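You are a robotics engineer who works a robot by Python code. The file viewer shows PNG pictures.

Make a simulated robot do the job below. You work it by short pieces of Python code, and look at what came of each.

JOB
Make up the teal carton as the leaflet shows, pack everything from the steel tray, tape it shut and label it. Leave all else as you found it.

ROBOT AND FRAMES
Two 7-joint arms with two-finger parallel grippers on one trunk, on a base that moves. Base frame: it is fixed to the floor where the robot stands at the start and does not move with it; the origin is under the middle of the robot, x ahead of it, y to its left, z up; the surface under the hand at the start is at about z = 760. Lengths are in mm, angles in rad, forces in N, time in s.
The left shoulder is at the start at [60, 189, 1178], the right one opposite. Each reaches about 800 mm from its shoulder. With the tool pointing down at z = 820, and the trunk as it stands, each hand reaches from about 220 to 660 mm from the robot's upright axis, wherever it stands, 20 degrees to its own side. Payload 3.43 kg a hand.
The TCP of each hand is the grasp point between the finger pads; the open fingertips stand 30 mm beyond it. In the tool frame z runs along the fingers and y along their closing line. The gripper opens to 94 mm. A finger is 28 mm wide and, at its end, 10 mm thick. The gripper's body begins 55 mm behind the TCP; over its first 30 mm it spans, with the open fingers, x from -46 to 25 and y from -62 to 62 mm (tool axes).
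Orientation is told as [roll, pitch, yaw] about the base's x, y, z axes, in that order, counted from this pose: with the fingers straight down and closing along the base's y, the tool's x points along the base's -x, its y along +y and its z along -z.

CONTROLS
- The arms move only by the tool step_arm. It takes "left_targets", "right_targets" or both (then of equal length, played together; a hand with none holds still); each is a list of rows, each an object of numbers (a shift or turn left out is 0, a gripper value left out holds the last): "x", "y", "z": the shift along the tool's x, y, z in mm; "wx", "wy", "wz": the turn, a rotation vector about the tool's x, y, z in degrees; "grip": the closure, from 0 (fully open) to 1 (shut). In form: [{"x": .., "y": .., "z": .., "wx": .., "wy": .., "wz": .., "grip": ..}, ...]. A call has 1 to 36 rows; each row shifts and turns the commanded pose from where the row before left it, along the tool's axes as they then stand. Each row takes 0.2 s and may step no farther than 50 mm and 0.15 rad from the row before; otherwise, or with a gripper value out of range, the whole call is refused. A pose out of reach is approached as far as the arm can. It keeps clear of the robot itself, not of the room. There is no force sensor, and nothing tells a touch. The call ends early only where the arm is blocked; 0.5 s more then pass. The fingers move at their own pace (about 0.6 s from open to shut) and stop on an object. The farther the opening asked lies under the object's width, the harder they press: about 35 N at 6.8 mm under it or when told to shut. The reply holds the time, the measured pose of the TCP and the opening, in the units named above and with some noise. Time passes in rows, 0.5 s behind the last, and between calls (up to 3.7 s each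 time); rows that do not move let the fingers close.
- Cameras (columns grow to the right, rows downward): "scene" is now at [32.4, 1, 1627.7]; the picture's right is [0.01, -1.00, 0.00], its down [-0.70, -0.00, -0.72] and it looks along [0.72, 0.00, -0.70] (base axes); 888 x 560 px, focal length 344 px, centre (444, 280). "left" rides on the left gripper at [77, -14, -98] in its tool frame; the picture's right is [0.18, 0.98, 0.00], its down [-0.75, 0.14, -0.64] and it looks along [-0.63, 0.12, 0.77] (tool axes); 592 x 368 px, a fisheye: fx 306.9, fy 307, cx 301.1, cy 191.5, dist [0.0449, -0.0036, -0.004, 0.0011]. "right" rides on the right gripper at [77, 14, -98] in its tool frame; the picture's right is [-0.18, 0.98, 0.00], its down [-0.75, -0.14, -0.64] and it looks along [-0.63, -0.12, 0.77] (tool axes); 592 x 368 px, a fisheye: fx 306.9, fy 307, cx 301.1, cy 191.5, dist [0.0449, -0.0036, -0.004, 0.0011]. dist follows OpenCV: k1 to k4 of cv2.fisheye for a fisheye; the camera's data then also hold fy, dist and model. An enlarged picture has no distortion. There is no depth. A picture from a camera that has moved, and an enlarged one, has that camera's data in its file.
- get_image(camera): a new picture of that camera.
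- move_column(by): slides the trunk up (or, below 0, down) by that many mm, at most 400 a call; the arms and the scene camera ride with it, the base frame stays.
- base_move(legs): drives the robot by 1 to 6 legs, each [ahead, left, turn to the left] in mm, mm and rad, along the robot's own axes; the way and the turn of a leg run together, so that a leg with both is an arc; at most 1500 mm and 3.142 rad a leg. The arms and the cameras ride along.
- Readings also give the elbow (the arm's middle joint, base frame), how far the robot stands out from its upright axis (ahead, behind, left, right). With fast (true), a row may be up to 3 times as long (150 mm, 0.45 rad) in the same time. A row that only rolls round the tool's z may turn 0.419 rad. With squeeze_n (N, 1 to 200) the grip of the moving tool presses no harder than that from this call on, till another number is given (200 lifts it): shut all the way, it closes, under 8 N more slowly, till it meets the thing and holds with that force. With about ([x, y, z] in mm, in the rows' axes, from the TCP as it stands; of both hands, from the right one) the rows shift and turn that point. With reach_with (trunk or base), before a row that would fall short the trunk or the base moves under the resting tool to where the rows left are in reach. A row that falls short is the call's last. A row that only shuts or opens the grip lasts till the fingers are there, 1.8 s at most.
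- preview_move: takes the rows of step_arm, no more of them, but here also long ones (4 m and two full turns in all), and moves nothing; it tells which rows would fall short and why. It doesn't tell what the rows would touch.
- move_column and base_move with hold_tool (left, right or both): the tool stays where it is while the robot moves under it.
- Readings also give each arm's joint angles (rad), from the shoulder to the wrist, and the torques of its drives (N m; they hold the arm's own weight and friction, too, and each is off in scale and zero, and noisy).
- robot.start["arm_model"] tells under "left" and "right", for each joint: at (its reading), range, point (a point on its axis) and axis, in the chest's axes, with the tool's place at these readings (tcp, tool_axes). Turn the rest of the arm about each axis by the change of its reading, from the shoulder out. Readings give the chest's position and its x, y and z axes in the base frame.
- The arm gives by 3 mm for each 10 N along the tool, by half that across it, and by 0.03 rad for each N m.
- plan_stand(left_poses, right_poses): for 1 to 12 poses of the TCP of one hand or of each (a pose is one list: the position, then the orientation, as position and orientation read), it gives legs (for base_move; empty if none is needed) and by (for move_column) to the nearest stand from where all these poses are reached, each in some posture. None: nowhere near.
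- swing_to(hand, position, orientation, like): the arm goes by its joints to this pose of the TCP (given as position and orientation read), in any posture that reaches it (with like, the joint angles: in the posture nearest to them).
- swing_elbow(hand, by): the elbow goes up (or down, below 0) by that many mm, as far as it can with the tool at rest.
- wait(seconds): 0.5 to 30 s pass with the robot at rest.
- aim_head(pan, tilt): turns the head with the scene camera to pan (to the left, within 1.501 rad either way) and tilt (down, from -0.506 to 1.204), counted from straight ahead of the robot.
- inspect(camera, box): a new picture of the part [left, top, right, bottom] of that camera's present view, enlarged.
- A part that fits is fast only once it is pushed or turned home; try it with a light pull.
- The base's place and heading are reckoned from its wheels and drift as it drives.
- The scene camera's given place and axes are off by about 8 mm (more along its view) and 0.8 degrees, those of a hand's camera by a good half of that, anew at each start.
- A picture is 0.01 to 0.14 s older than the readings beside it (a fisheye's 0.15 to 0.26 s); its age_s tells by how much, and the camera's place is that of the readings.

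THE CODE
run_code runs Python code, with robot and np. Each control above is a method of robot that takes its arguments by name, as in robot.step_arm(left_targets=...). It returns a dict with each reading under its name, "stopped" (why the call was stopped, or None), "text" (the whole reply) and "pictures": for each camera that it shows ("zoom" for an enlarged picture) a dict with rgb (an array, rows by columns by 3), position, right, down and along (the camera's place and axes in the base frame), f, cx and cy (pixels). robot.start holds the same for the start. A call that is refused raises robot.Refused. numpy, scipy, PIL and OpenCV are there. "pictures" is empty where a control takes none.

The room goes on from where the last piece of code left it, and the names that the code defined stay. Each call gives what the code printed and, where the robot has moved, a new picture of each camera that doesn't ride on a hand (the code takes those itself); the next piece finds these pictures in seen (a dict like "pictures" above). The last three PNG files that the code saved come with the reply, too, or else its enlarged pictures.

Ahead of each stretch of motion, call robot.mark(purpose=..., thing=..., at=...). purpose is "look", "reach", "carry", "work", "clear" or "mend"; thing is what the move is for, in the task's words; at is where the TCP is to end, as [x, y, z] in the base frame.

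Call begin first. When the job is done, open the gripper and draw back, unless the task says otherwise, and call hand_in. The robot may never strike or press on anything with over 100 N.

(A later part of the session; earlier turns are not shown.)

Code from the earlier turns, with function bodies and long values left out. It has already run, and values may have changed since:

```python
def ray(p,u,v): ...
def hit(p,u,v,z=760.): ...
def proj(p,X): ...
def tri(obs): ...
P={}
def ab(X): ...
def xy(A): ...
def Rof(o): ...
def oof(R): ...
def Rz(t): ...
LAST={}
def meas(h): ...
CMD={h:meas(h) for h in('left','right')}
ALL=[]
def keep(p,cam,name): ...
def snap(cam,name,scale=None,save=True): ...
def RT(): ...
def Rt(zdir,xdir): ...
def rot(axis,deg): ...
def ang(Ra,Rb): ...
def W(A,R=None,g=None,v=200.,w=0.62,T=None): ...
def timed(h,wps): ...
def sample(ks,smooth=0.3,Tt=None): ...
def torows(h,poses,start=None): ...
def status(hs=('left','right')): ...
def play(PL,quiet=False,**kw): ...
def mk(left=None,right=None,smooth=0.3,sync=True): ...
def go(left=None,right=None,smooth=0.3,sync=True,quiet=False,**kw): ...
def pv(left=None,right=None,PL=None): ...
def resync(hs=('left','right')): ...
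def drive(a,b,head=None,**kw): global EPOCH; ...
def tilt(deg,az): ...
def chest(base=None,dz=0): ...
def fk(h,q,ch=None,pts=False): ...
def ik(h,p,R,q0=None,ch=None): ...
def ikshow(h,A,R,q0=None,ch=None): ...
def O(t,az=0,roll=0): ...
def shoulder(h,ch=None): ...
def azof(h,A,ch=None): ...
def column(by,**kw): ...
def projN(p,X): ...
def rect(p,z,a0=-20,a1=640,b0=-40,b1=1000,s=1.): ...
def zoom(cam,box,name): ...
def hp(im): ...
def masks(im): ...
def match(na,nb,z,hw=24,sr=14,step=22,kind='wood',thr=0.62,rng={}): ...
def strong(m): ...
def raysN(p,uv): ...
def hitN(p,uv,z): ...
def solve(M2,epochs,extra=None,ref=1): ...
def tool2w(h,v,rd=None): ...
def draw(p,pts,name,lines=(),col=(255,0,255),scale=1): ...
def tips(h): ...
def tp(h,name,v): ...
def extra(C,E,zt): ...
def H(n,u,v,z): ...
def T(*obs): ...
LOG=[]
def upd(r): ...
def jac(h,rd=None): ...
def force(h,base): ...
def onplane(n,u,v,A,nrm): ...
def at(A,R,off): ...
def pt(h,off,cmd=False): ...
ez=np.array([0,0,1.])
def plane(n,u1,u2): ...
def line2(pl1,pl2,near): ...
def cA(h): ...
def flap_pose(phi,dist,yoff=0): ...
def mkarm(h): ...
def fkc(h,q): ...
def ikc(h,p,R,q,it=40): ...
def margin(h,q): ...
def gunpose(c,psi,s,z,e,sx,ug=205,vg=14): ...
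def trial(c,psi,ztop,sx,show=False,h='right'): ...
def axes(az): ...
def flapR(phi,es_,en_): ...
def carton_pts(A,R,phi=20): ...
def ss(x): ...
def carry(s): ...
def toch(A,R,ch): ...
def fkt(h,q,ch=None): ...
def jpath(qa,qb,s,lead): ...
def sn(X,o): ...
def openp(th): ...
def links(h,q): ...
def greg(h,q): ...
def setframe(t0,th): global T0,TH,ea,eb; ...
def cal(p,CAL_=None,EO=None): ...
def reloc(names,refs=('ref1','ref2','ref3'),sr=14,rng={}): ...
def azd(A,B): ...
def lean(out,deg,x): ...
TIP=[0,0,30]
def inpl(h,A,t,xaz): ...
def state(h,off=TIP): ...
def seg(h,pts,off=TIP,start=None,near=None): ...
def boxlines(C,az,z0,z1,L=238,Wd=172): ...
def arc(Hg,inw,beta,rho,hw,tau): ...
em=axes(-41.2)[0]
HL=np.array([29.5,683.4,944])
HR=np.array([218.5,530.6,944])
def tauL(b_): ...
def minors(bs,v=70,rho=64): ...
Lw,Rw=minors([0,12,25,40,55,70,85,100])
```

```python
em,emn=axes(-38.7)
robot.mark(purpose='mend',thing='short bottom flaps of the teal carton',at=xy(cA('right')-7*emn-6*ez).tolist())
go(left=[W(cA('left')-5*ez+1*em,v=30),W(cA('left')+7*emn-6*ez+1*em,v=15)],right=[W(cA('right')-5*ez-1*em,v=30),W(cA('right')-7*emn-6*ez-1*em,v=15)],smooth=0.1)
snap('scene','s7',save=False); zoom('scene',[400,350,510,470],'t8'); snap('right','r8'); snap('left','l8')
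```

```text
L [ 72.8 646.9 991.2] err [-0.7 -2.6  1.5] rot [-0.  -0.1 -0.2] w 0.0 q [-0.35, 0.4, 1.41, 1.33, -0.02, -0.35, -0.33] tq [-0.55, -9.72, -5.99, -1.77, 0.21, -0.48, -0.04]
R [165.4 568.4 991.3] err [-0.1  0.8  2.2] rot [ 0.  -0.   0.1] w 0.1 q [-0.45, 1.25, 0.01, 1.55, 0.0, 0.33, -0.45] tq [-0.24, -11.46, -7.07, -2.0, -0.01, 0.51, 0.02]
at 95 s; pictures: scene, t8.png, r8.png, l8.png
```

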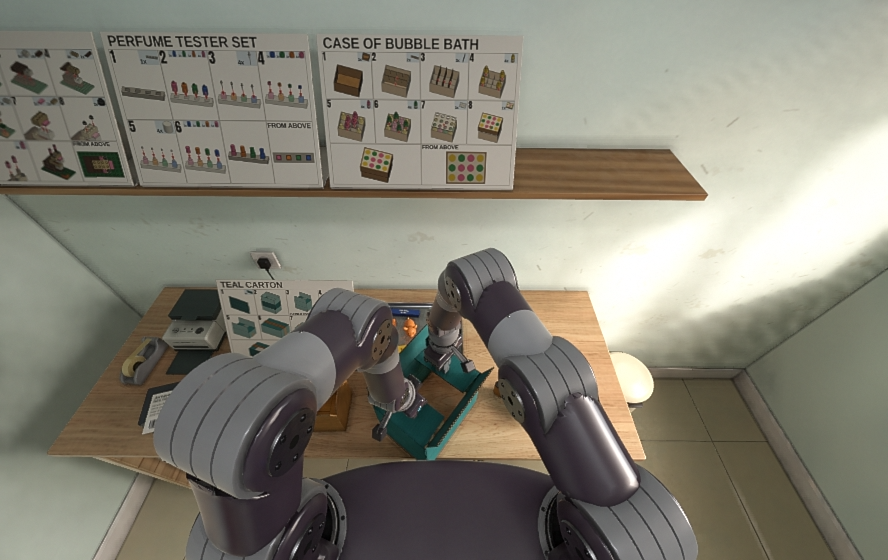

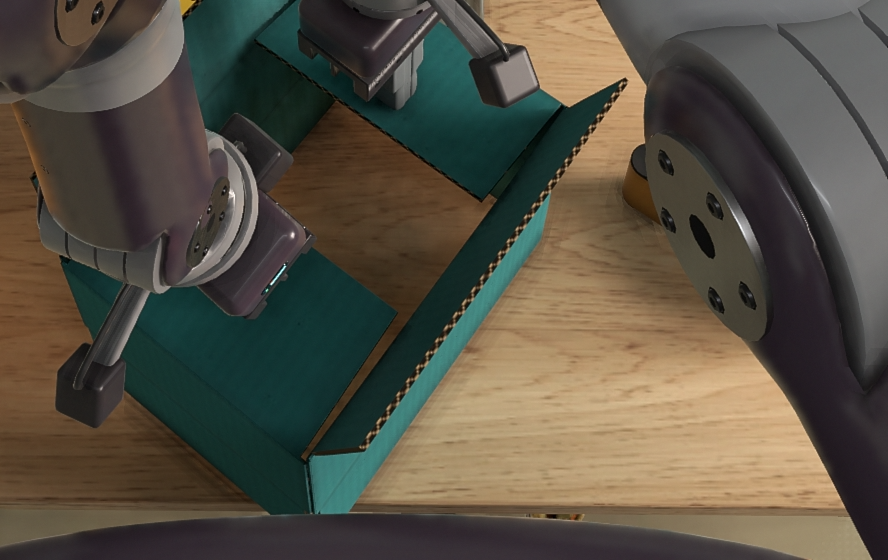

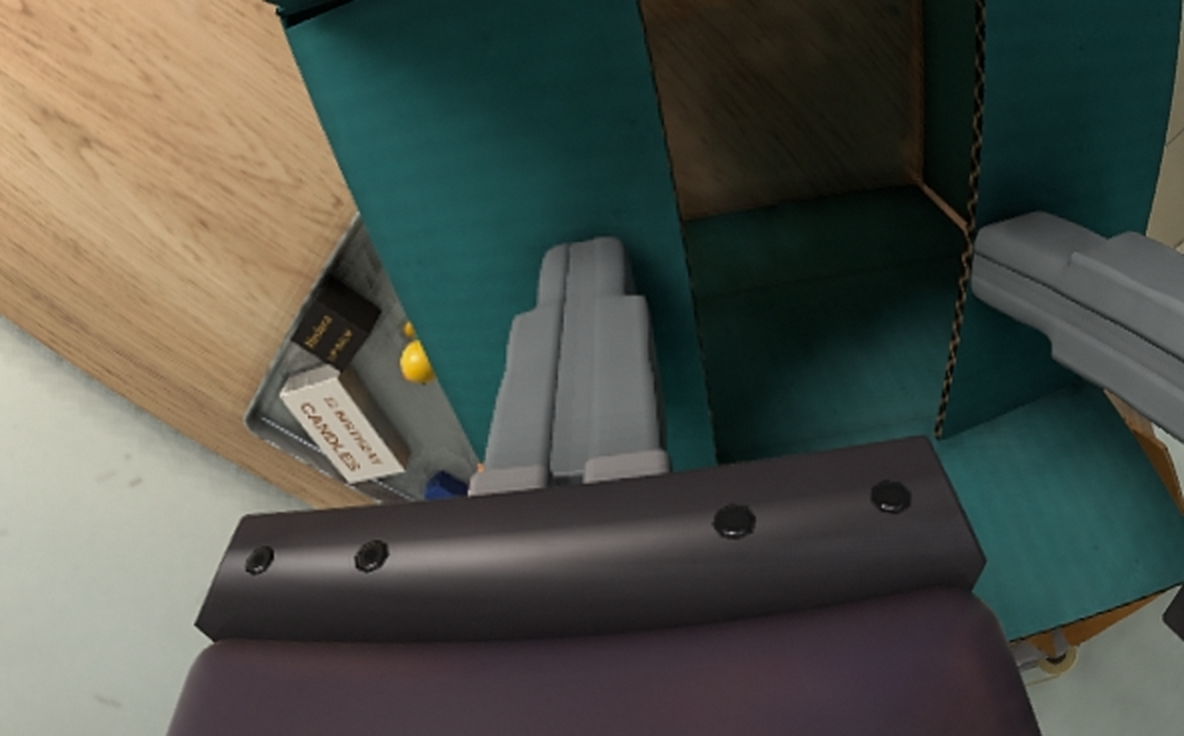

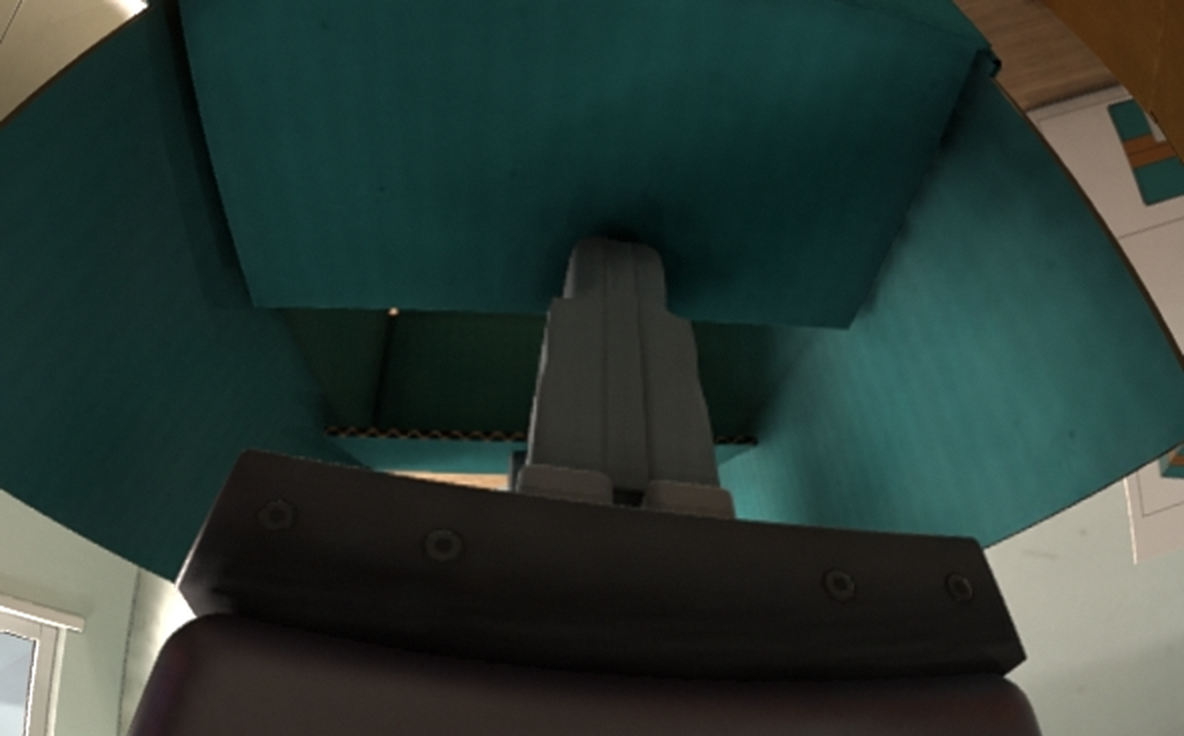

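```python
aB=azd(H('t8',363,450,1026),H('t8',626,80,1026)); aA=azd(H('t8',484,200,966),H('t8',256,41,966)); aD=azd(H('l8',126.5,153,966),H('l8',425,164,966))
print(aB,aA,aD,aA[0]-aB[0],aD[0]-aB[0])
print(H('t8',309,457,949),H('t8',566,107,949),H('l8',490,23,945),H('t8',484,200,966),H('t8',256,41,966),H('l8',126.5,153,966),H('l8',425,164,966))
```

```text
(-36.7, 232.7) (53.8, 162.2) (53.8, 157.9) 90.5 90.5
[-30.4 607.  949. ] [160.4 463.9 949. ] [ 66.2 743.7 945. ] [ 96.8 515.  966. ] [192.7 645.8 966. ] [ 33.8 567.3 966. ] [127.  694.8 966. ]
at 95 s; pictures: none, as the robot has not moved
```

```python
AZ=-36.5; es,en=axes(AZ); CC=np.array([116.4,605,0])
AL=state('left')[0]; AR=state('right')[0]
HL=CC-121*es+944*ez+en*((AL-CC)@en); HR=CC+121*es+944*ez+en*((AR-CC)@en); print(sn(AL,HL),sn(AR,HR))
em=es
def perr(h): return RT().T@(meas(h)[0]-CMD[h][0])
def minors2(bs,v=40):
    return (seg('left',[(arc(HL,es,b_,66,14,tauL(b_)),tauL(b_),None,1,v) for b_ in bs]),seg('right',[(arc(HR,-es,b_,62,9,0),0,None,1,v) for b_ in bs]))
print(arc(HL,es,78,66,14,21)-AL,arc(HR,-es,78,62,9,0)-AR)
robot.mark(purpose='work',thing='short bottom flaps of the teal carton',at=xy(arc(HR,-es,135,62,9,0)+30*ez).tolist())
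for bs in([85,92],[103]):
    go(*minors2(bs),smooth=0.1)
    if max(perr('left')[2],perr('right')[2])>5: print('load'); break
snap('scene','s7',save=False); zoom('scene',[400,350,510,470],'t8'); snap('left','l8')
```

```text
[70.1 -0.  17.5] [-59.3   0.   15.1]
[-5.1  3.8 -0. ] [-0.5  0.3  1.3]
L [ 72.  648.7 977.9] err [ 2.3 -3.1  1. ] rot [-0.1 -0.4 -0.1] w 0.0 q [-0.36, 0.45, 1.43, 1.29, 0.02, -0.41, -0.36] tq [0.18, -9.16, -4.04, 0.47, 0.13, 0.17, 0.0]
R [162.8 568.7 975.4] err [-0.5 -0.6  1.6] rot [ 0.  0. -0.] w 0.1 q [-0.45, 1.29, 0.02, 1.52, 0.0, 0.31, -0.44] tq [-1.05, -12.25, -7.17, -1.8, -0.01, 0.13, 0.04]
L [ 71.7 649.5 966.5] err [ 1.1 -1.9  0.1] rot [-0.1 -0.5 -0.4] w 0.0 q [-0.36, 0.5, 1.41, 1.25, 0.01, -0.38, -0.36] tq [-0.13, -9.08, -3.96, 0.1, 0.15, 0.01, 0.01]
R [164.8 567.9 964.7] err [ 0.8 -0.9  1. ] rot [ 0.  0. -0.] w 0.1 q [-0.45, 1.32, 0.02, 1.49, 0.0, 0.31, -0.44] tq [0.08, -12.08, -7.57, -2.31, 0.0, -0.03, -0.09]
at 97 s; pictures: scene, t8.png, l8.png
```

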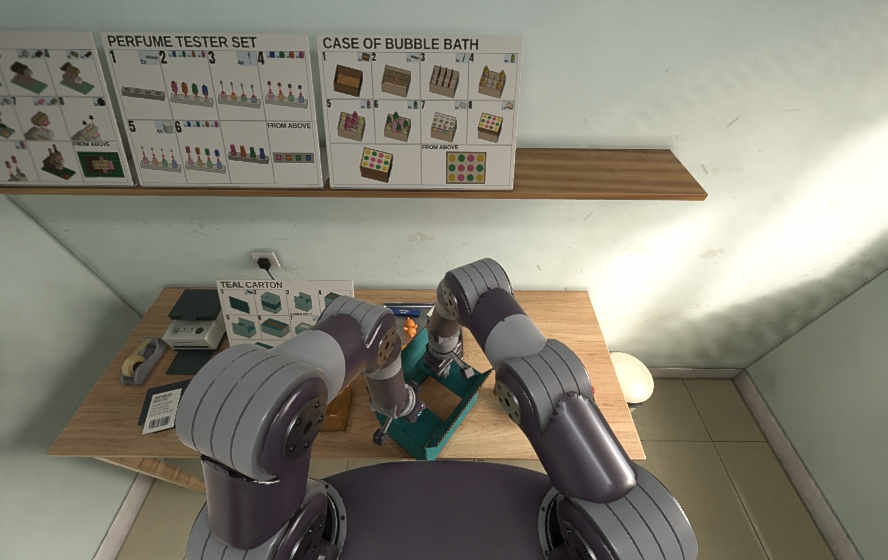

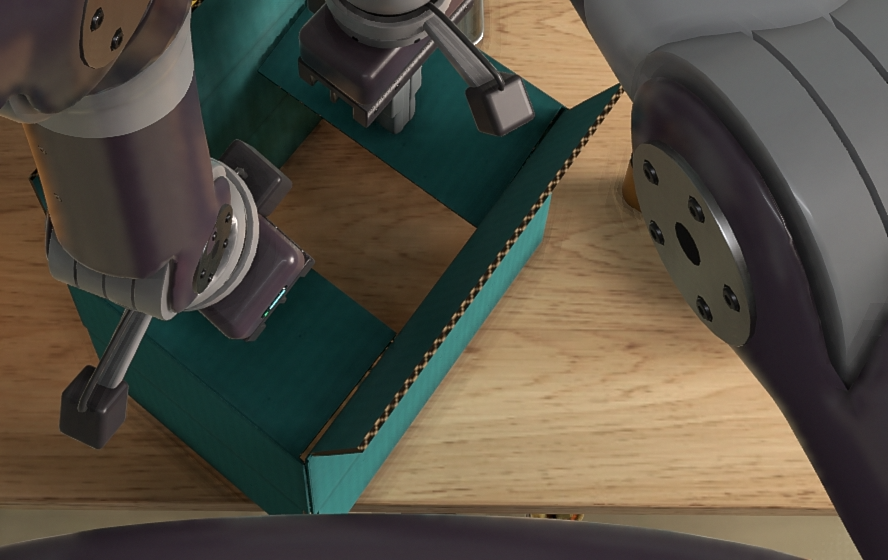

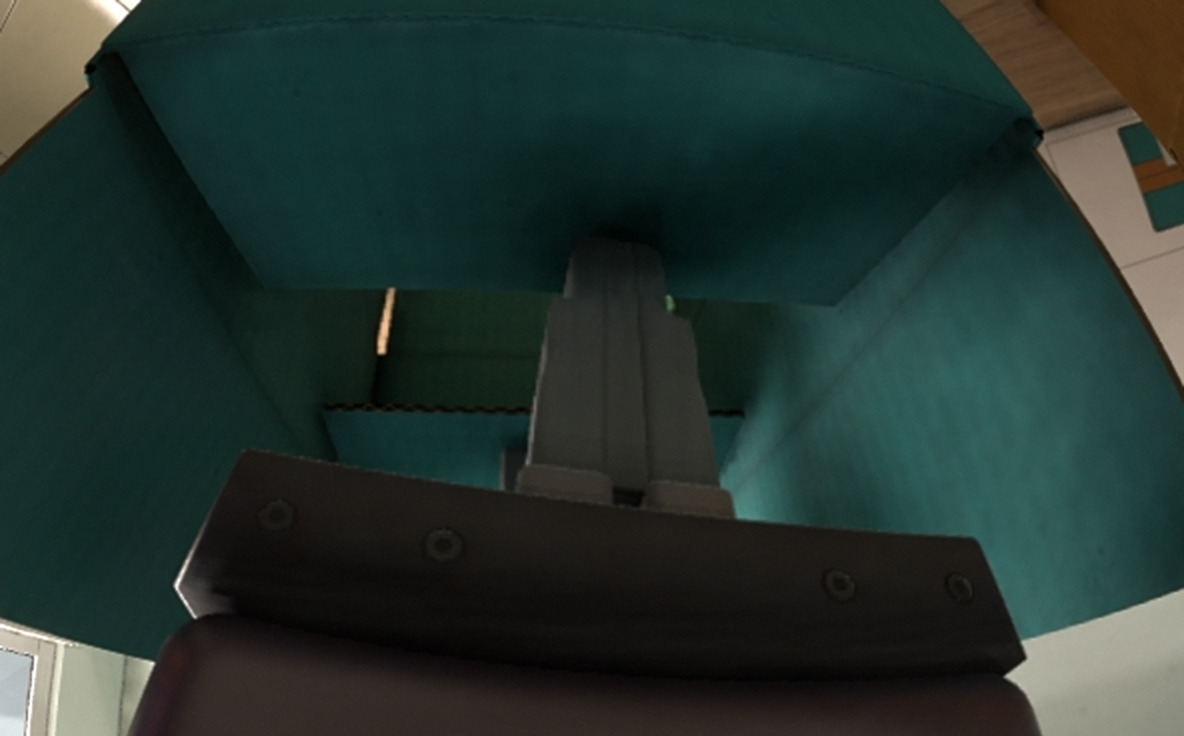

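```python
ok=True
for bs in([112,122],[132,143]):
    go(*minors2(bs,50),smooth=0.1)
    if max(perr('left')[2],perr('right')[2])>5: print('load'); ok=False; break
snap('scene','s7',save=False); zoom('scene',[400,350,510,470],'t9')
if ok:
    robot.mark(purpose='clear',thing='short bottom flaps of the teal carton',at=xy(arc(HR,-es,70,62,9,0)+30*ez).tolist())
    go(*minors2([125,108,90,70],80),smooth=0.1)
snap('scene','s7',save=False); zoom('scene',[400,350,510,470],'t8'); snap('left','l8')
```

```text
L [ 68.3 650.  948.7] err [-0.5 -3.2  0.6] rot [ 0.4 -0.2 -0.1] w 0.0 q [-0.36, 0.58, 1.38, 1.19, 0.04, -0.32, -0.38] tq [-1.05, -9.91, -4.64, -1.0, 0.01, -0.27, 0.07]
R [167.6 565.1 947.7] err [-0.5 -0.6  1.1] rot [ 0.  0. -0.] w 0.1 q [-0.44, 1.38, 0.02, 1.44, -0.0, 0.3, -0.45] tq [0.03, -11.89, -6.7, -1.56, 0.05, 0.17, -0.07]
L [ 60.9 656.6 930.3] err [-0.4 -2.6  1.1] rot [ 0.1 -0.4 -0.2] w 0.0 q [-0.35, 0.67, 1.36, 1.14, 0.03, -0.28, -0.37] tq [-0.79, -10.36, -3.12, 0.58, 0.17, 0.1, 0.0]
R [177.  558.2 931.1] err [-0.5 -0.6  1.3] rot [ 0.  0. -0.] w 0.1 q [-0.42, 1.44, 0.01, 1.36, -0.0, 0.33, -0.47] tq [-0.5, -12.13, -7.33, -2.09, -0.01, -0.09, 0.06]
L [ 65.9 652.3 996.6] err [-0.3 -2.1  0.2] rot [-0.1 -0.4 -0.2] w 0.0 q [-0.35, 0.36, 1.42, 1.38, 0.01, -0.39, -0.36] tq [-0.96, -10.55, -5.85, -0.83, 0.11, -0.53, -0.01]
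R [167.9 566.7 999.1] err [ 0.2  0.6 -0.6] rot [ 0.  0. -0.] w 0.1 q [-0.44, 1.22, 0.04, 1.55, -0.0, 0.34, -0.45] tq [-0.91, -12.7, -8.51, -2.78, -0.02, 0.16, 0.04]
at 100 s; pictures: scene, t9.png, t8.png, l8.png
```

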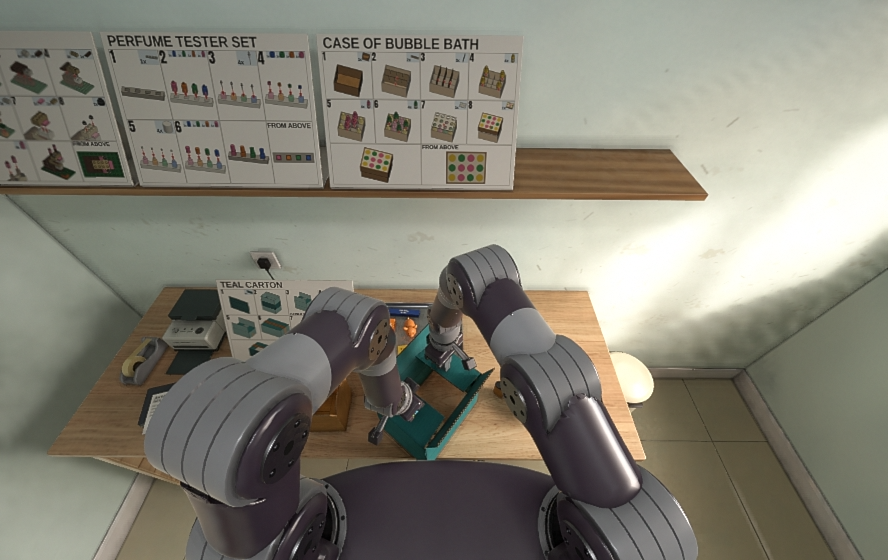

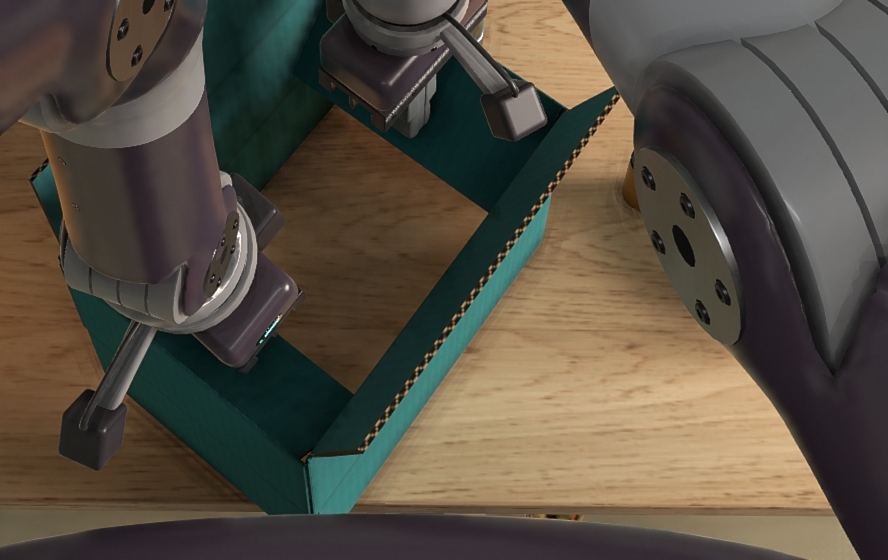

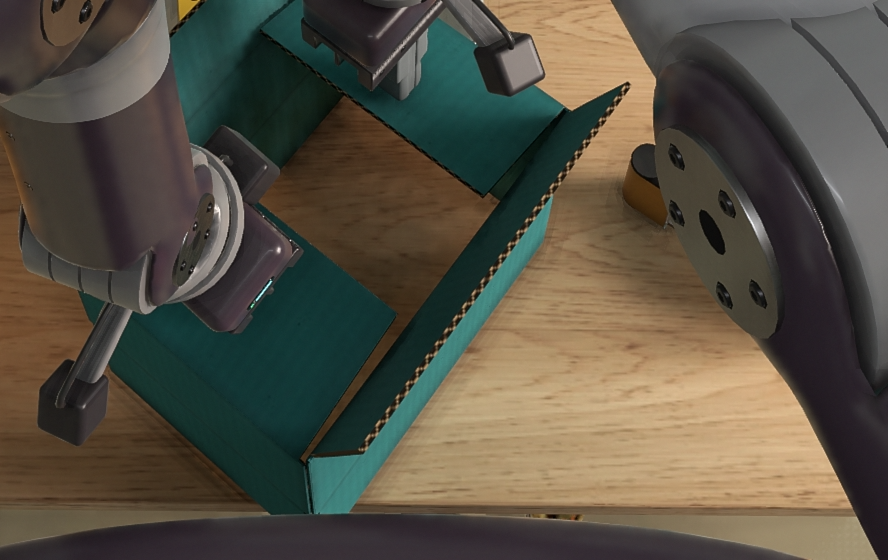

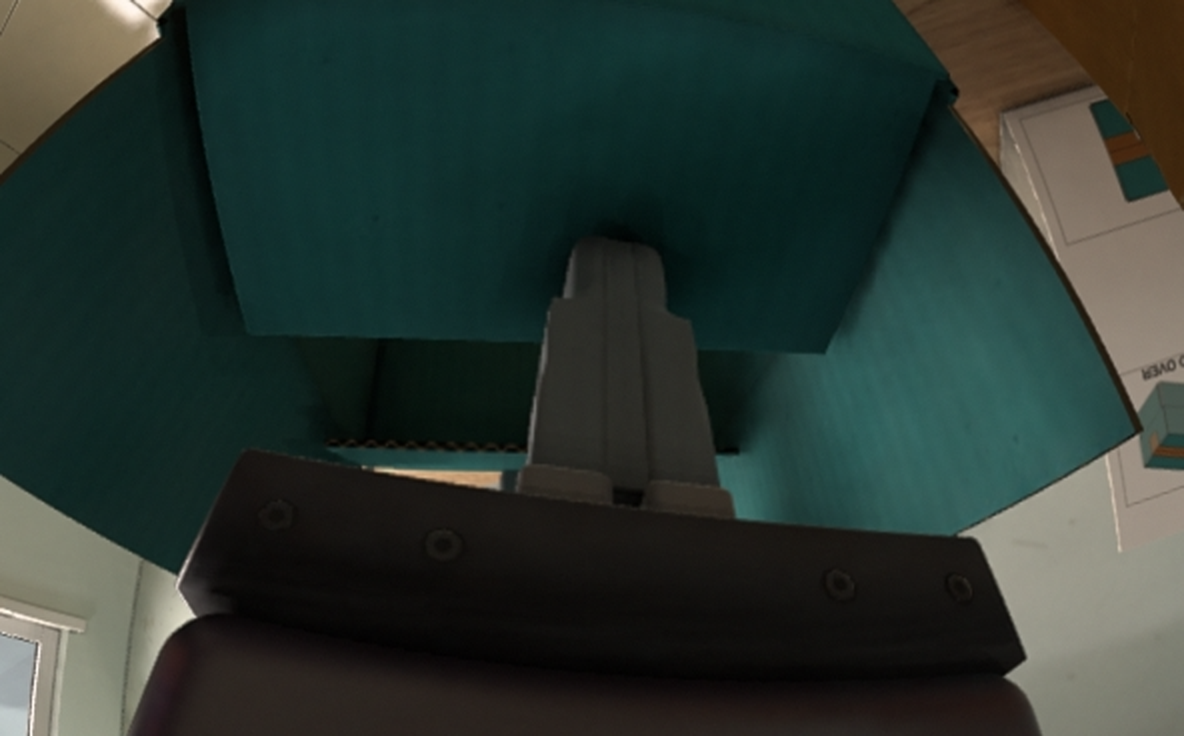

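```python
HB=CC-86*en+30*es+947.5*ez
AL=state('left')[0]; AR=state('right')[0]
pB=arc(HB,en,-25,70,16,25)-12*en
Rw=seg('right',[(AR*[1,1,0]+1052*ez-10*en,0,AZ+270,1,160),(CC+45*es-135*en+1058*ez,24,None,1,200),(pB,30,None,1,100)])
Lw=seg('left',[(AL*[1,1,0]+1010*ez,12,AZ+180,1,60),(CC-35*es+25*en+1025*ez,3,AZ+130,0.6,100),(CC+35*en+1005*ez,0,AZ+90,0,100)])
robot.mark(purpose='reach',thing='long bottom flap of the teal carton',at=Rw[-1]['p'].tolist())
pv(Lw,Rw)
```

```text
rows 18 every row is in reach
at 100 s; pictures: scene
```

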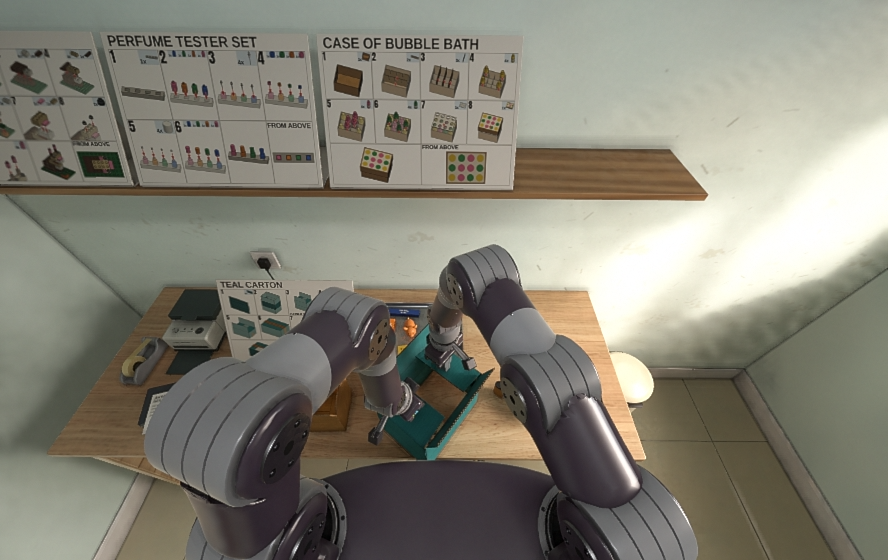

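```python
go(Lw,Rw,sync=False)
snap('scene','s7',save=False); zoom('scene',[350,310,510,470],'t8'); snap('right','r8'); snap('left','l8')
```

```text
L [ 137.2  632.  1036.7] err [-0.  -1.1  1.7] rot [ 0.1 -0.2 -0.2] w 94.1 q [-0.34, 1.04, 0.06, 1.84, -0.03, 0.19, -1.84] tq [-0.96, -14.78, -6.64, -2.07, 0.0, -0.18, 0.05]
R [  40.9  466.  1028.7] err [ 0.1 -1.1 -0.7] rot [-0.1  0.2 -0.2] w 0.1 q [-0.32, 0.95, 0.52, 2.24, 0.01, -1.08, -0.68] tq [-0.42, -9.26, -4.47, 1.04, 0.03, -0.85, -0.04]
at 105 s; pictures: scene, t8.png, r8.png, l8.png
```

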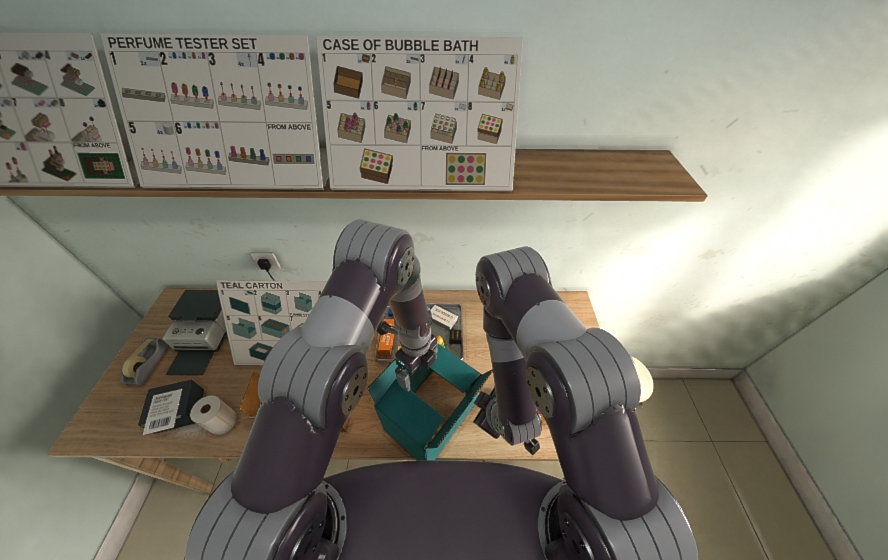

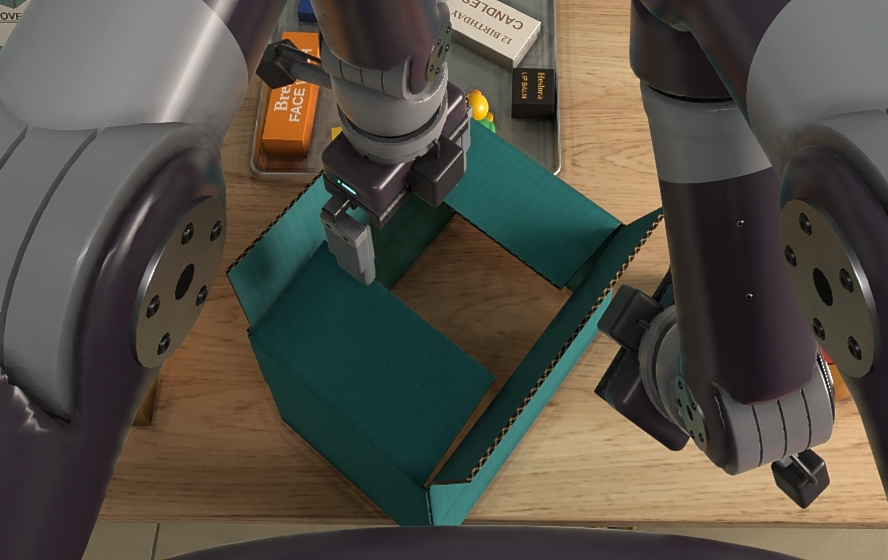

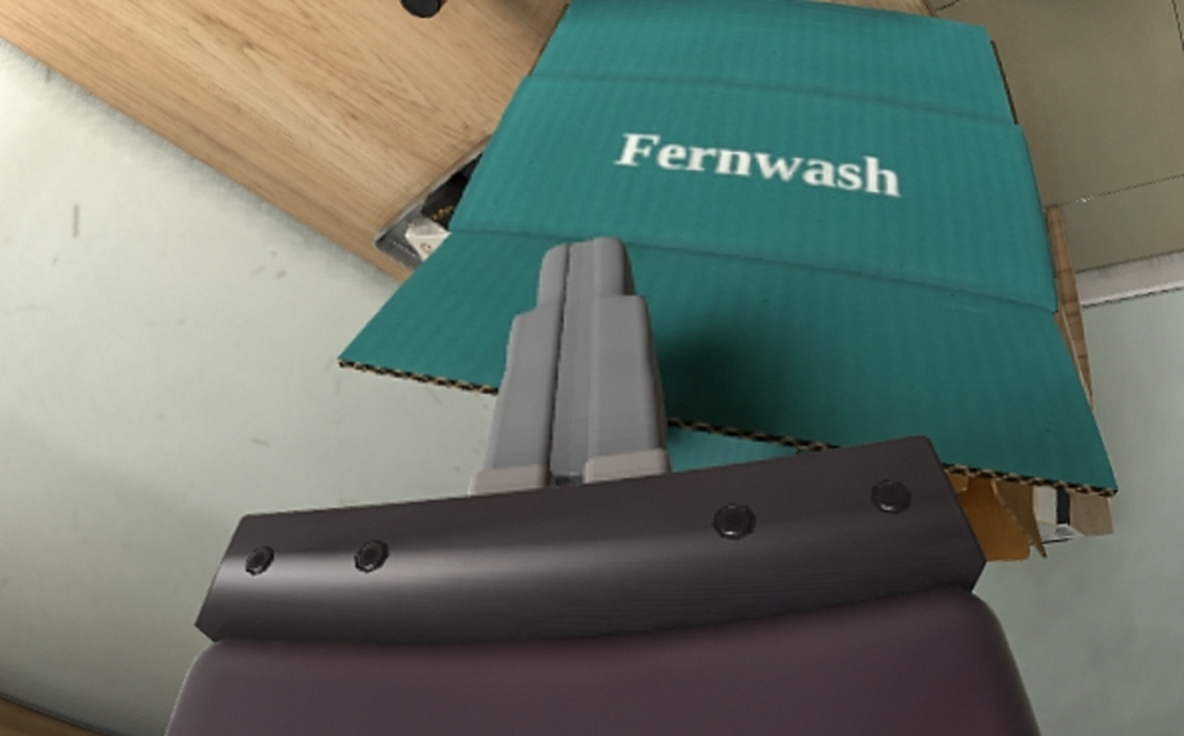

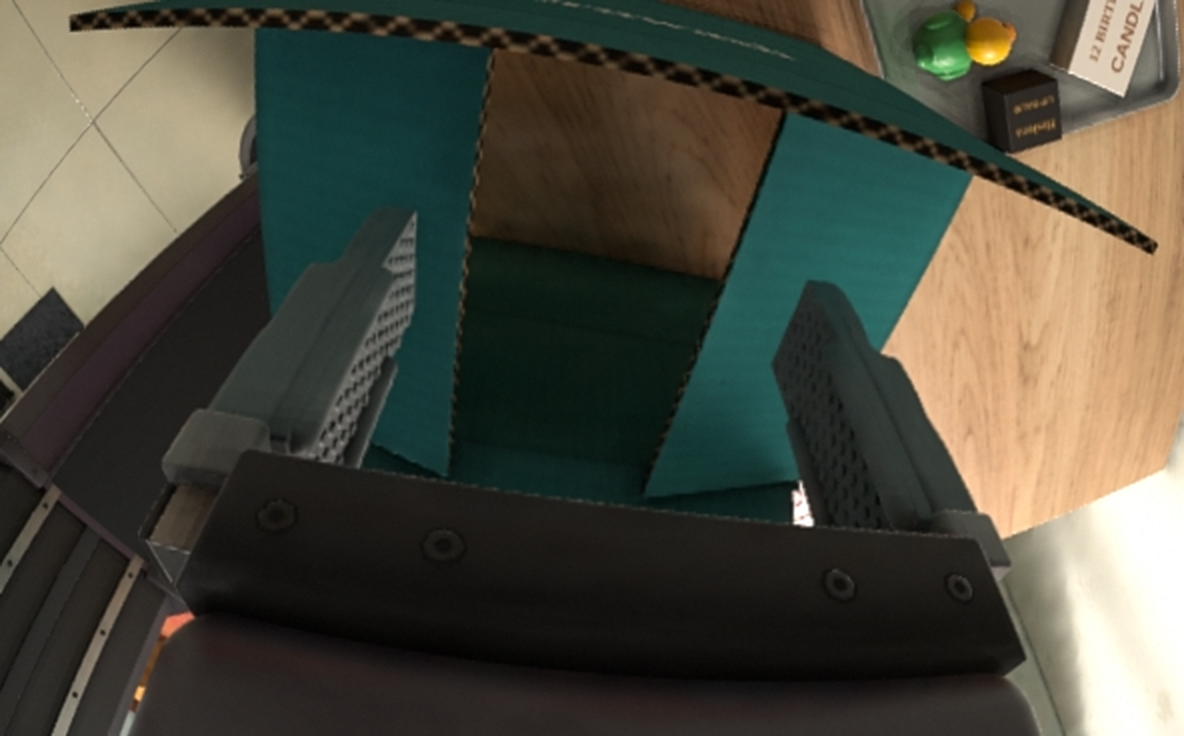

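```python
d1,e=T(('l8',223.5,238),('t8',495,379)); a1,e2=T(('l8',323,248),('t8',563,289)); print(d1,e,a1,e2,sn(d1,CC),sn(a1,CC))
b1,e=T(('r8',558,246),('t8',470,481)); b2,e2=T(('r8',169,181),('t8',664,208)); print('Bf',b1,e,sn(b1,CC),b2,e2,sn(b2,CC))
w1,e=T(('r8',528,156),('t8',430,487)); w2,e2=T(('r8',225,115),('t8',621,225)); print('Bwall',w1,e,sn(w1,CC),w2,e2,sn(w2,CC),azd(w1,w2))
print('Cf',T(('l8',35,11),('t8',228,272)),sn(T(('l8',35,11),('t8',228,272))[0],CC),'corner',sn(H('t8',250,331,948),CC))
print('Dedge',azd(H('l8',223.5,238,d1[2]),H('l8',246,26,d1[2])),'Aedge',azd(H('l8',323,248,a1[2]),H('l8',392,55,a1[2])))
```

```text
[ 31.9 563.3 972.4] [0.1, 0.1] [ 98.2 513.6 968.4] [0.1, 0.1] [-43.2 -83.8 972.4] [ 39.8 -84.3 968.4]
Bf [ -50.4  579.2 1028.6] [1.0, 1.0] [-118.7 -120.  1028.6] [ 134.   441.1 1028. ] [2.0, 2.0] [ 111.7 -121.3 1028. ]
Bwall [-33.3 606.8 950.8] [1.0, 1.0] [-121.4  -87.6  950.8] [159.5 464.3 947.3] [0.7, 0.7] [118.3 -87.5 947.3] (-36.5, 239.7)
Cf (array([  81.3,  746.6, 1034.2]), [0.6, 0.6]) [-112.5   93.  1034.2] corner [-115.8   85.3  948. ]
Dedge (51.7, 162.0) Aedge (53.0, 161.7)
at 105 s; pictures: none, as the robot has not moved
```

```python
CC=CC-1.6*es; HB=CC-86*en+30*es+948.5*ez
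robot.mark(purpose='work',thing='bottom flaps of the teal carton',at=xy(CC+35*en+976*ez).tolist())
go(left=seg('left',[(CC+35*en+975*ez,0,None,0,100),(CC+35*en+945.5*ez,0,None,0,50)]),smooth=0.15)
def tauB(b_): return float(np.interp(b_,[-25,20,90],[30,33,36]))
def majB(bs,v=70): return seg('right',[(arc(HB,en,b_,70,15,tauB(b_)-5),tauB(b_),None,1,v) for b_ in bs])
Rw=majB([-25,-10,5,20,35]); pv(right=Rw)
if perr('left')[2]<5:
    go(right=Rw,smooth=0.15); status(['left'])
snap('scene','s7',save=False); zoom('scene',[350,310,510,470],'t8'); snap('right','r8'); snap('left','l8')
```

```text
L [135.8 631.7 976.6] err [-0.1 -2.3  1.1] rot [ 0.1 -0.1 -0.1] w 94.0 q [-0.34, 1.21, 0.09, 1.71, -0.03, 0.13, -1.84] tq [-0.63, -14.59, -6.27, -1.32, 0.06, -0.18, -0.02]
rows 9 every row is in reach
R [  92.2  537.4 1037.2] err [-0.8 -0.9  1.6] rot [ 0.  -0.1 -0.1] w 0.1 q [-0.46, 0.94, 0.41, 2.11, 0.0, -0.9, -0.55] tq [-0.25, -9.8, -6.76, -1.38, -0.05, -1.06, 0.04]
L [135.6 631.8 976.6] err [-0.3 -2.3  1.1] rot [ 0.2 -0.1 -0.2] w 94.1 q [-0.34, 1.21, 0.09, 1.71, -0.04, 0.13, -1.83] tq [-0.78, -14.9, -6.51, -1.06, 0.11, -0.02, 0.05]
at 108 s; pictures: scene, t8.png, r8.png, l8.png
```

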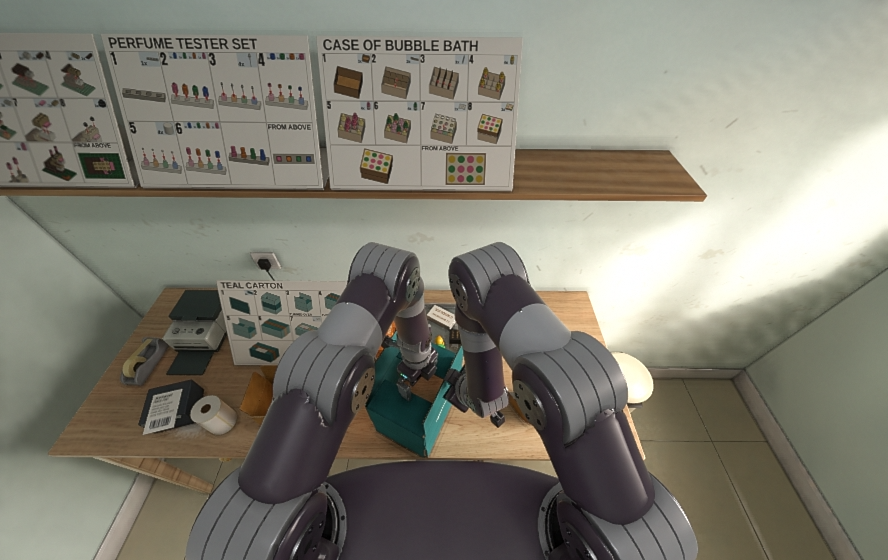

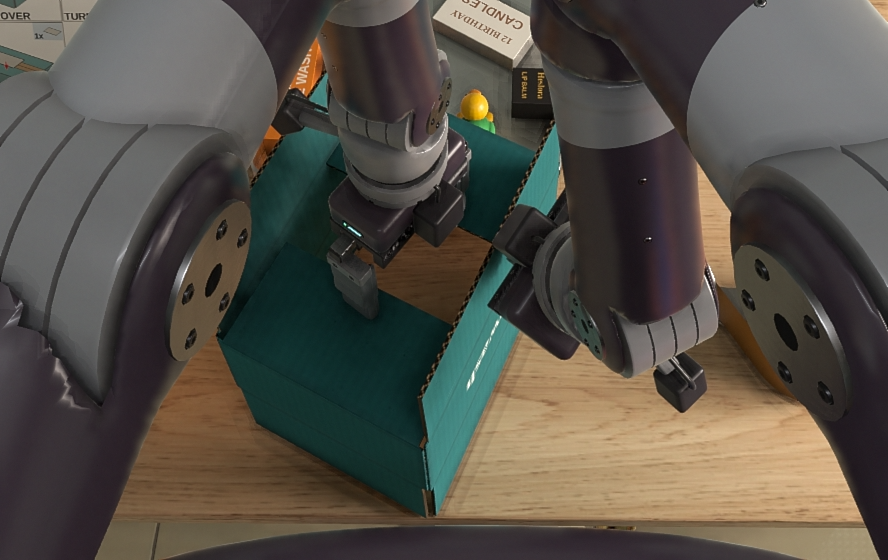

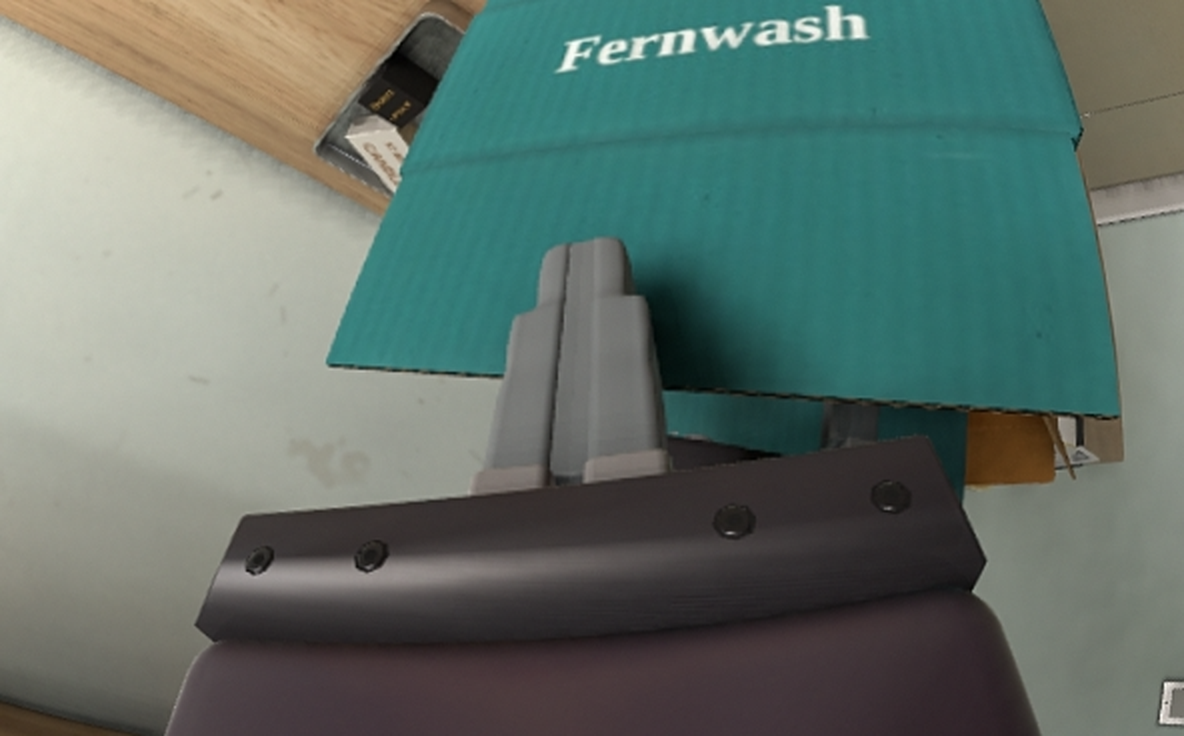

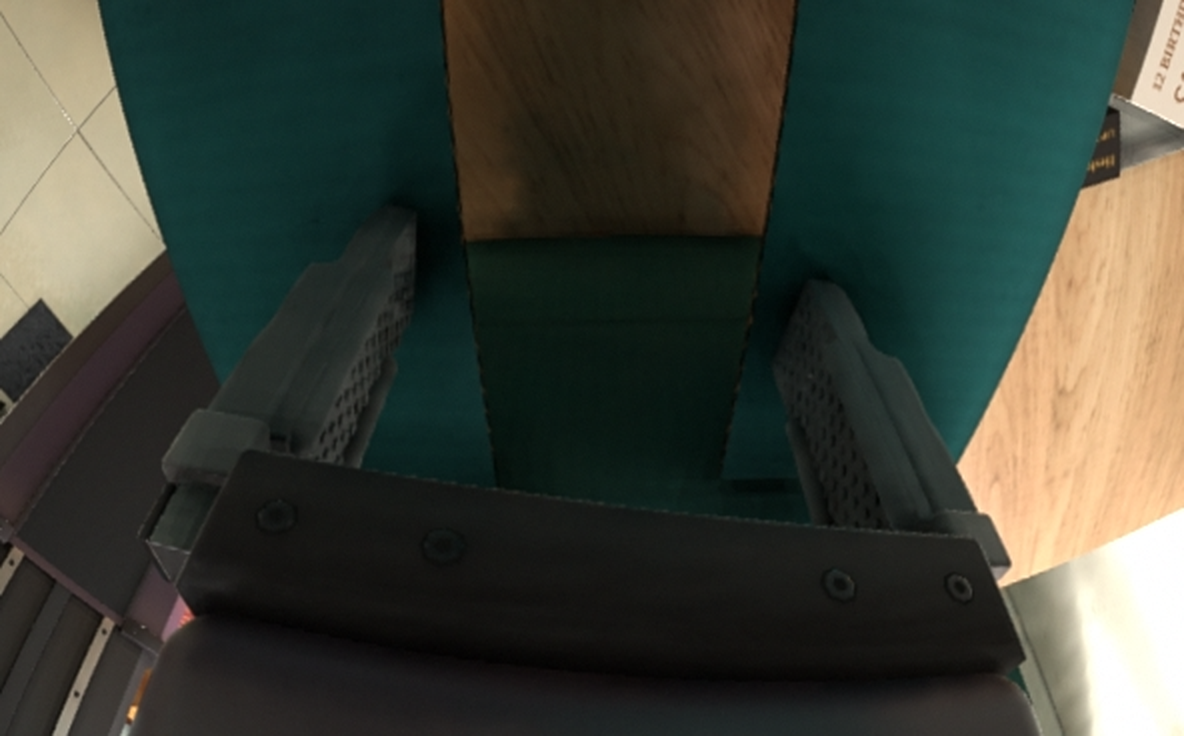

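```python
b1,e=T(('r8',559,207),('t8',421,399)); b2,e2=T(('r8',164,182),('t8',555,121)); print('Bf',b1,e,b2,e2,azd(b1,b2))
w1,e=T(('r8',538,73),('t8',424,446)); print('Bwall near',w1,e); w2=H('r8',200,87,949); 
pl=axes(azd(b1,b2)[0]); w2=onplane('r8',200,87,w1,pl[1]); print(w2,azd(w1,w2))
c1=H('t8',218,337,948); print('C near',c1,azd(w1,c1),'feet',H('t8',433,516,761),H('t8',257,423,765))
AZn=azd(b1,b2)[0]; s_,n_=axes(AZn); Cn=(w1+120*s_+87.5*n_)*[1,1,0]; print(AZn,Cn,'far corner',Cn+121*s_+87*n_)
print('left tips',pt('left',[0,52,30]),pt('left',[0,-52,30]),'right tip',pt('right',TIP))
draw(cal(P['t8']),[],'a',boxlines(Cn,AZn,761,949,242,174))
```

```text
Bf [  -2.5  611.  1030.5] [0.7, 0.7] [ 201.8  516.4 1032.3] [2.6, 2.6] (-24.8, 225.1)
Bwall near [ -4.8 612.2 950.8] [1.8, 1.8]
[207.1 514.3 950.6] (-24.8, 233.4)
C near [ 69.  765.1 948. ] (64.2, 169.8) feet [ -3.8 611.3 761. ] [ 66.4 761.9 765. ]
-24.8 [140.8 641.3   0. ] far corner [287.2 669.6   0. ]
left tips [177.4 600.8 946.6] [ 94.  663.  946.6] right tip [ 107.1  544.9 1012.3]
at 108 s; pictures: a.png
```

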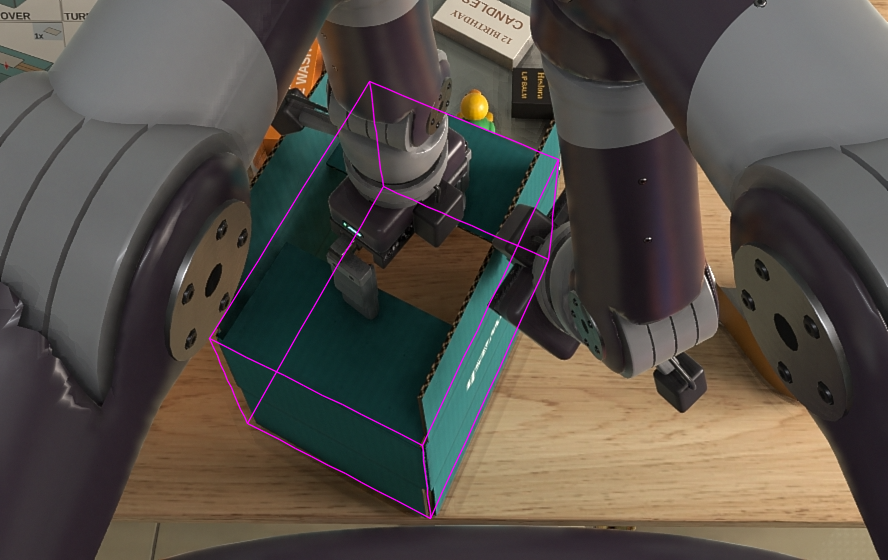

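```python
reads={}
for p in ALL: reads[round(p['read']['t'],1)]=p['read']
for l in LOG: reads[round(l['t'],1)]=l
print(sorted(reads))
ts=np.array(sorted(reads))
def near_t(t): return reads[ts[np.abs(ts-t).argmin()]]
FREE={'left':[near_t(t) for t in(3,5.8,10,13,14.4,40.4,45.7,55.2,75,76,84,90,100,105)],'right':[near_t(t) for t in(3,5.8,10,13,17.2,18.7,21.5,75,84,90,100,105)]}
def gfit():
    global GP,GO
    Y=[];y=[];wt=np.array([.4,.4,.4,.35,.07,.07,.07])
    for k,h in enumerate(('left','right')):
        for rd in FREE[h]:
            o=np.zeros((7,14)); o[:,7*k:7*k+7]=np.eye(7); Y.append(np.hstack([greg(h,rd[h+'_joint angles']),o])/wt[:,None]); y.append(np.array(rd[h+'_joint torques'])/wt)
    Y=np.vstack(Y);y=np.concatenate(y); x=np.linalg.solve(Y.T@Y+1e-2*np.eye(Y.shape[1]),Y.T@y); GP=x[:-14]; GO={'left':x[-14:-7],'right':x[-7:]}
    print('rms',[round(float(v),2) for v in ((Y@x-y).reshape(-1,7)*wt).std(0)],[round(float(v),3) for v in GP])
gfit()
def F(h,off=TIP,rd=None,show=False):
    "force of the world on the point at off, table axes"
    rd=rd or LAST; q=np.array(rd[h+'_joint angles']); d=np.array(rd[h+'_joint torques'])-greg(h,q)@GP-GO[h]
    p,R,J,AX=fkc(h,q); X=p+R@np.array(off,float); Jv=np.cross(AX,X-J)/1000; wt=np.array([.4,.5,.45,.4,.08,.08,.08])
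    f=np.linalg.lstsq(Jv/wt[:,None],-d/wt,rcond=None)[0]
    if show: print([round(float(v),2) for v in d])
    return RT().T@np.array(rd['chest axes']).T@f
for t in(93,94,95,96.3,97,98,99,106.5,108):
    rd=near_t(t); print(rd['t'],F('left',rd=rd),F('right',rd=rd))
F('right',show=True)
```

```text
[0.0, 3.4, 5.8, 11.2, 13.2, 14.4, 15.0, 17.2, 18.7, 20.3, 21.5, 22.8, 24.7, 26.6, 28.7, 30.2, 32.0, 33.0, 34.8, 36.8, 40.4, 41.5, 45.7, 52.2, 55.2, 59.0, 61.6, 64.2, 66.0, 67.9, 70.8, 73.3, 73.9, 74.8, 76.3, 78.2, 80.7, 83.1, 84.1, 89.9, 92.8, 93.9, 95.0, 95.9, 96.8, 97.8, 98.8, 100.5, 104.5, 106.1, 108.0]
rms [0.22, 0.25, 0.15, 0.23, 0.04, 0.07, 0.03] [0.922, 0.613, 0.039, 0.466, 0.158, 0.004, 0.004, 0.357, 0.043]
92.8 [-4.4 10.5 42.7] [ -0.2 -13.5  40.9]
93.9 [-1.7  1.6  4.5] [ 2.2 -1.   0.2]
95.0 [-1.7 -0.4  4.6] [1.4 1.4 0.7]
95.9 [ 3.1 -2.2 -0.2] [ 0.6 -0.2  1.2]
96.8 [ 1.4 -1.5  2.6] [-0.7  0.8  1.7]
97.8 [0.2 1.3 4.1] [0.3 0.9 1.8]
98.8 [ 2.9 -1.4 -2.3] [-0.5  0.1  2.1]
106.1 [0.  0.2 0.8] [-0.2 -0.1 -0. ]
108.0 [ 0.9  0.5 -1.1] [-3.  -1.8  3.6]
[0.26, 0.35, -0.83, -1.21, -0.09, -0.24, 0.05]
at 108 s; pictures: none, as the robot has not moved
```

```python
def tipW(A,R,g=None,v=100,w=0.6): return W(at(A,R,TIP),R,g,v,w)
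AZ=-24.8; es,en=axes(AZ); CC=Cn.copy()
RRv=lean(-en,24,-en); RLv=lean(en,0,en)
AR=state('right')[0]; AL=state('left')[0]; print(sn(AR,CC))
robot.mark(purpose='mend',thing='long bottom flap of the teal carton',at=xy(at(CC-115*en+1045*ez,RRv,TIP)).tolist())
go(right=[tipW(AR-36*en,CMD['right'][1],v=60),tipW(AR-40*en+32*ez,RRv,v=80),tipW(CC-115*en+1046*ez,RRv,v=60)],
   left=[W(None,T=0.9),tipW(AL+36*ez,CMD['left'][1],v=80),tipW(CC+35*en+985*ez,RLv,v=80)],sync=False,smooth=0.2)
snap('scene','s7',save=False); zoom('scene',[350,300,510,470],'t8'); snap('right','r8'); snap('left','l8')
```

```text
[  10.2 -100.6 1010.6]
L [ 155.6  671.9 1015.6] err [ 0.  -1.2  0.6] rot [-0.1 -0.2 -0. ] w 94.1 q [-0.23, 1.1, 0.08, 1.77, 0.0, 0.19, -1.78] tq [-0.85, -15.83, -6.81, -1.48, 0.01, -0.2, 0.05]
R [  88.9  525.7 1072.9] err [ 1.4 -0.2 -0.5] rot [ 0.3  0.  -0.1] w 0.1 q [-0.25, 0.84, 0.21, 2.17, -0.76, -0.48, -0.14] tq [-0.4, -10.14, -6.41, -0.88, -0.02, -0.71, -0.05]
at 111 s; pictures: scene, t8.png, r8.png, l8.png
```

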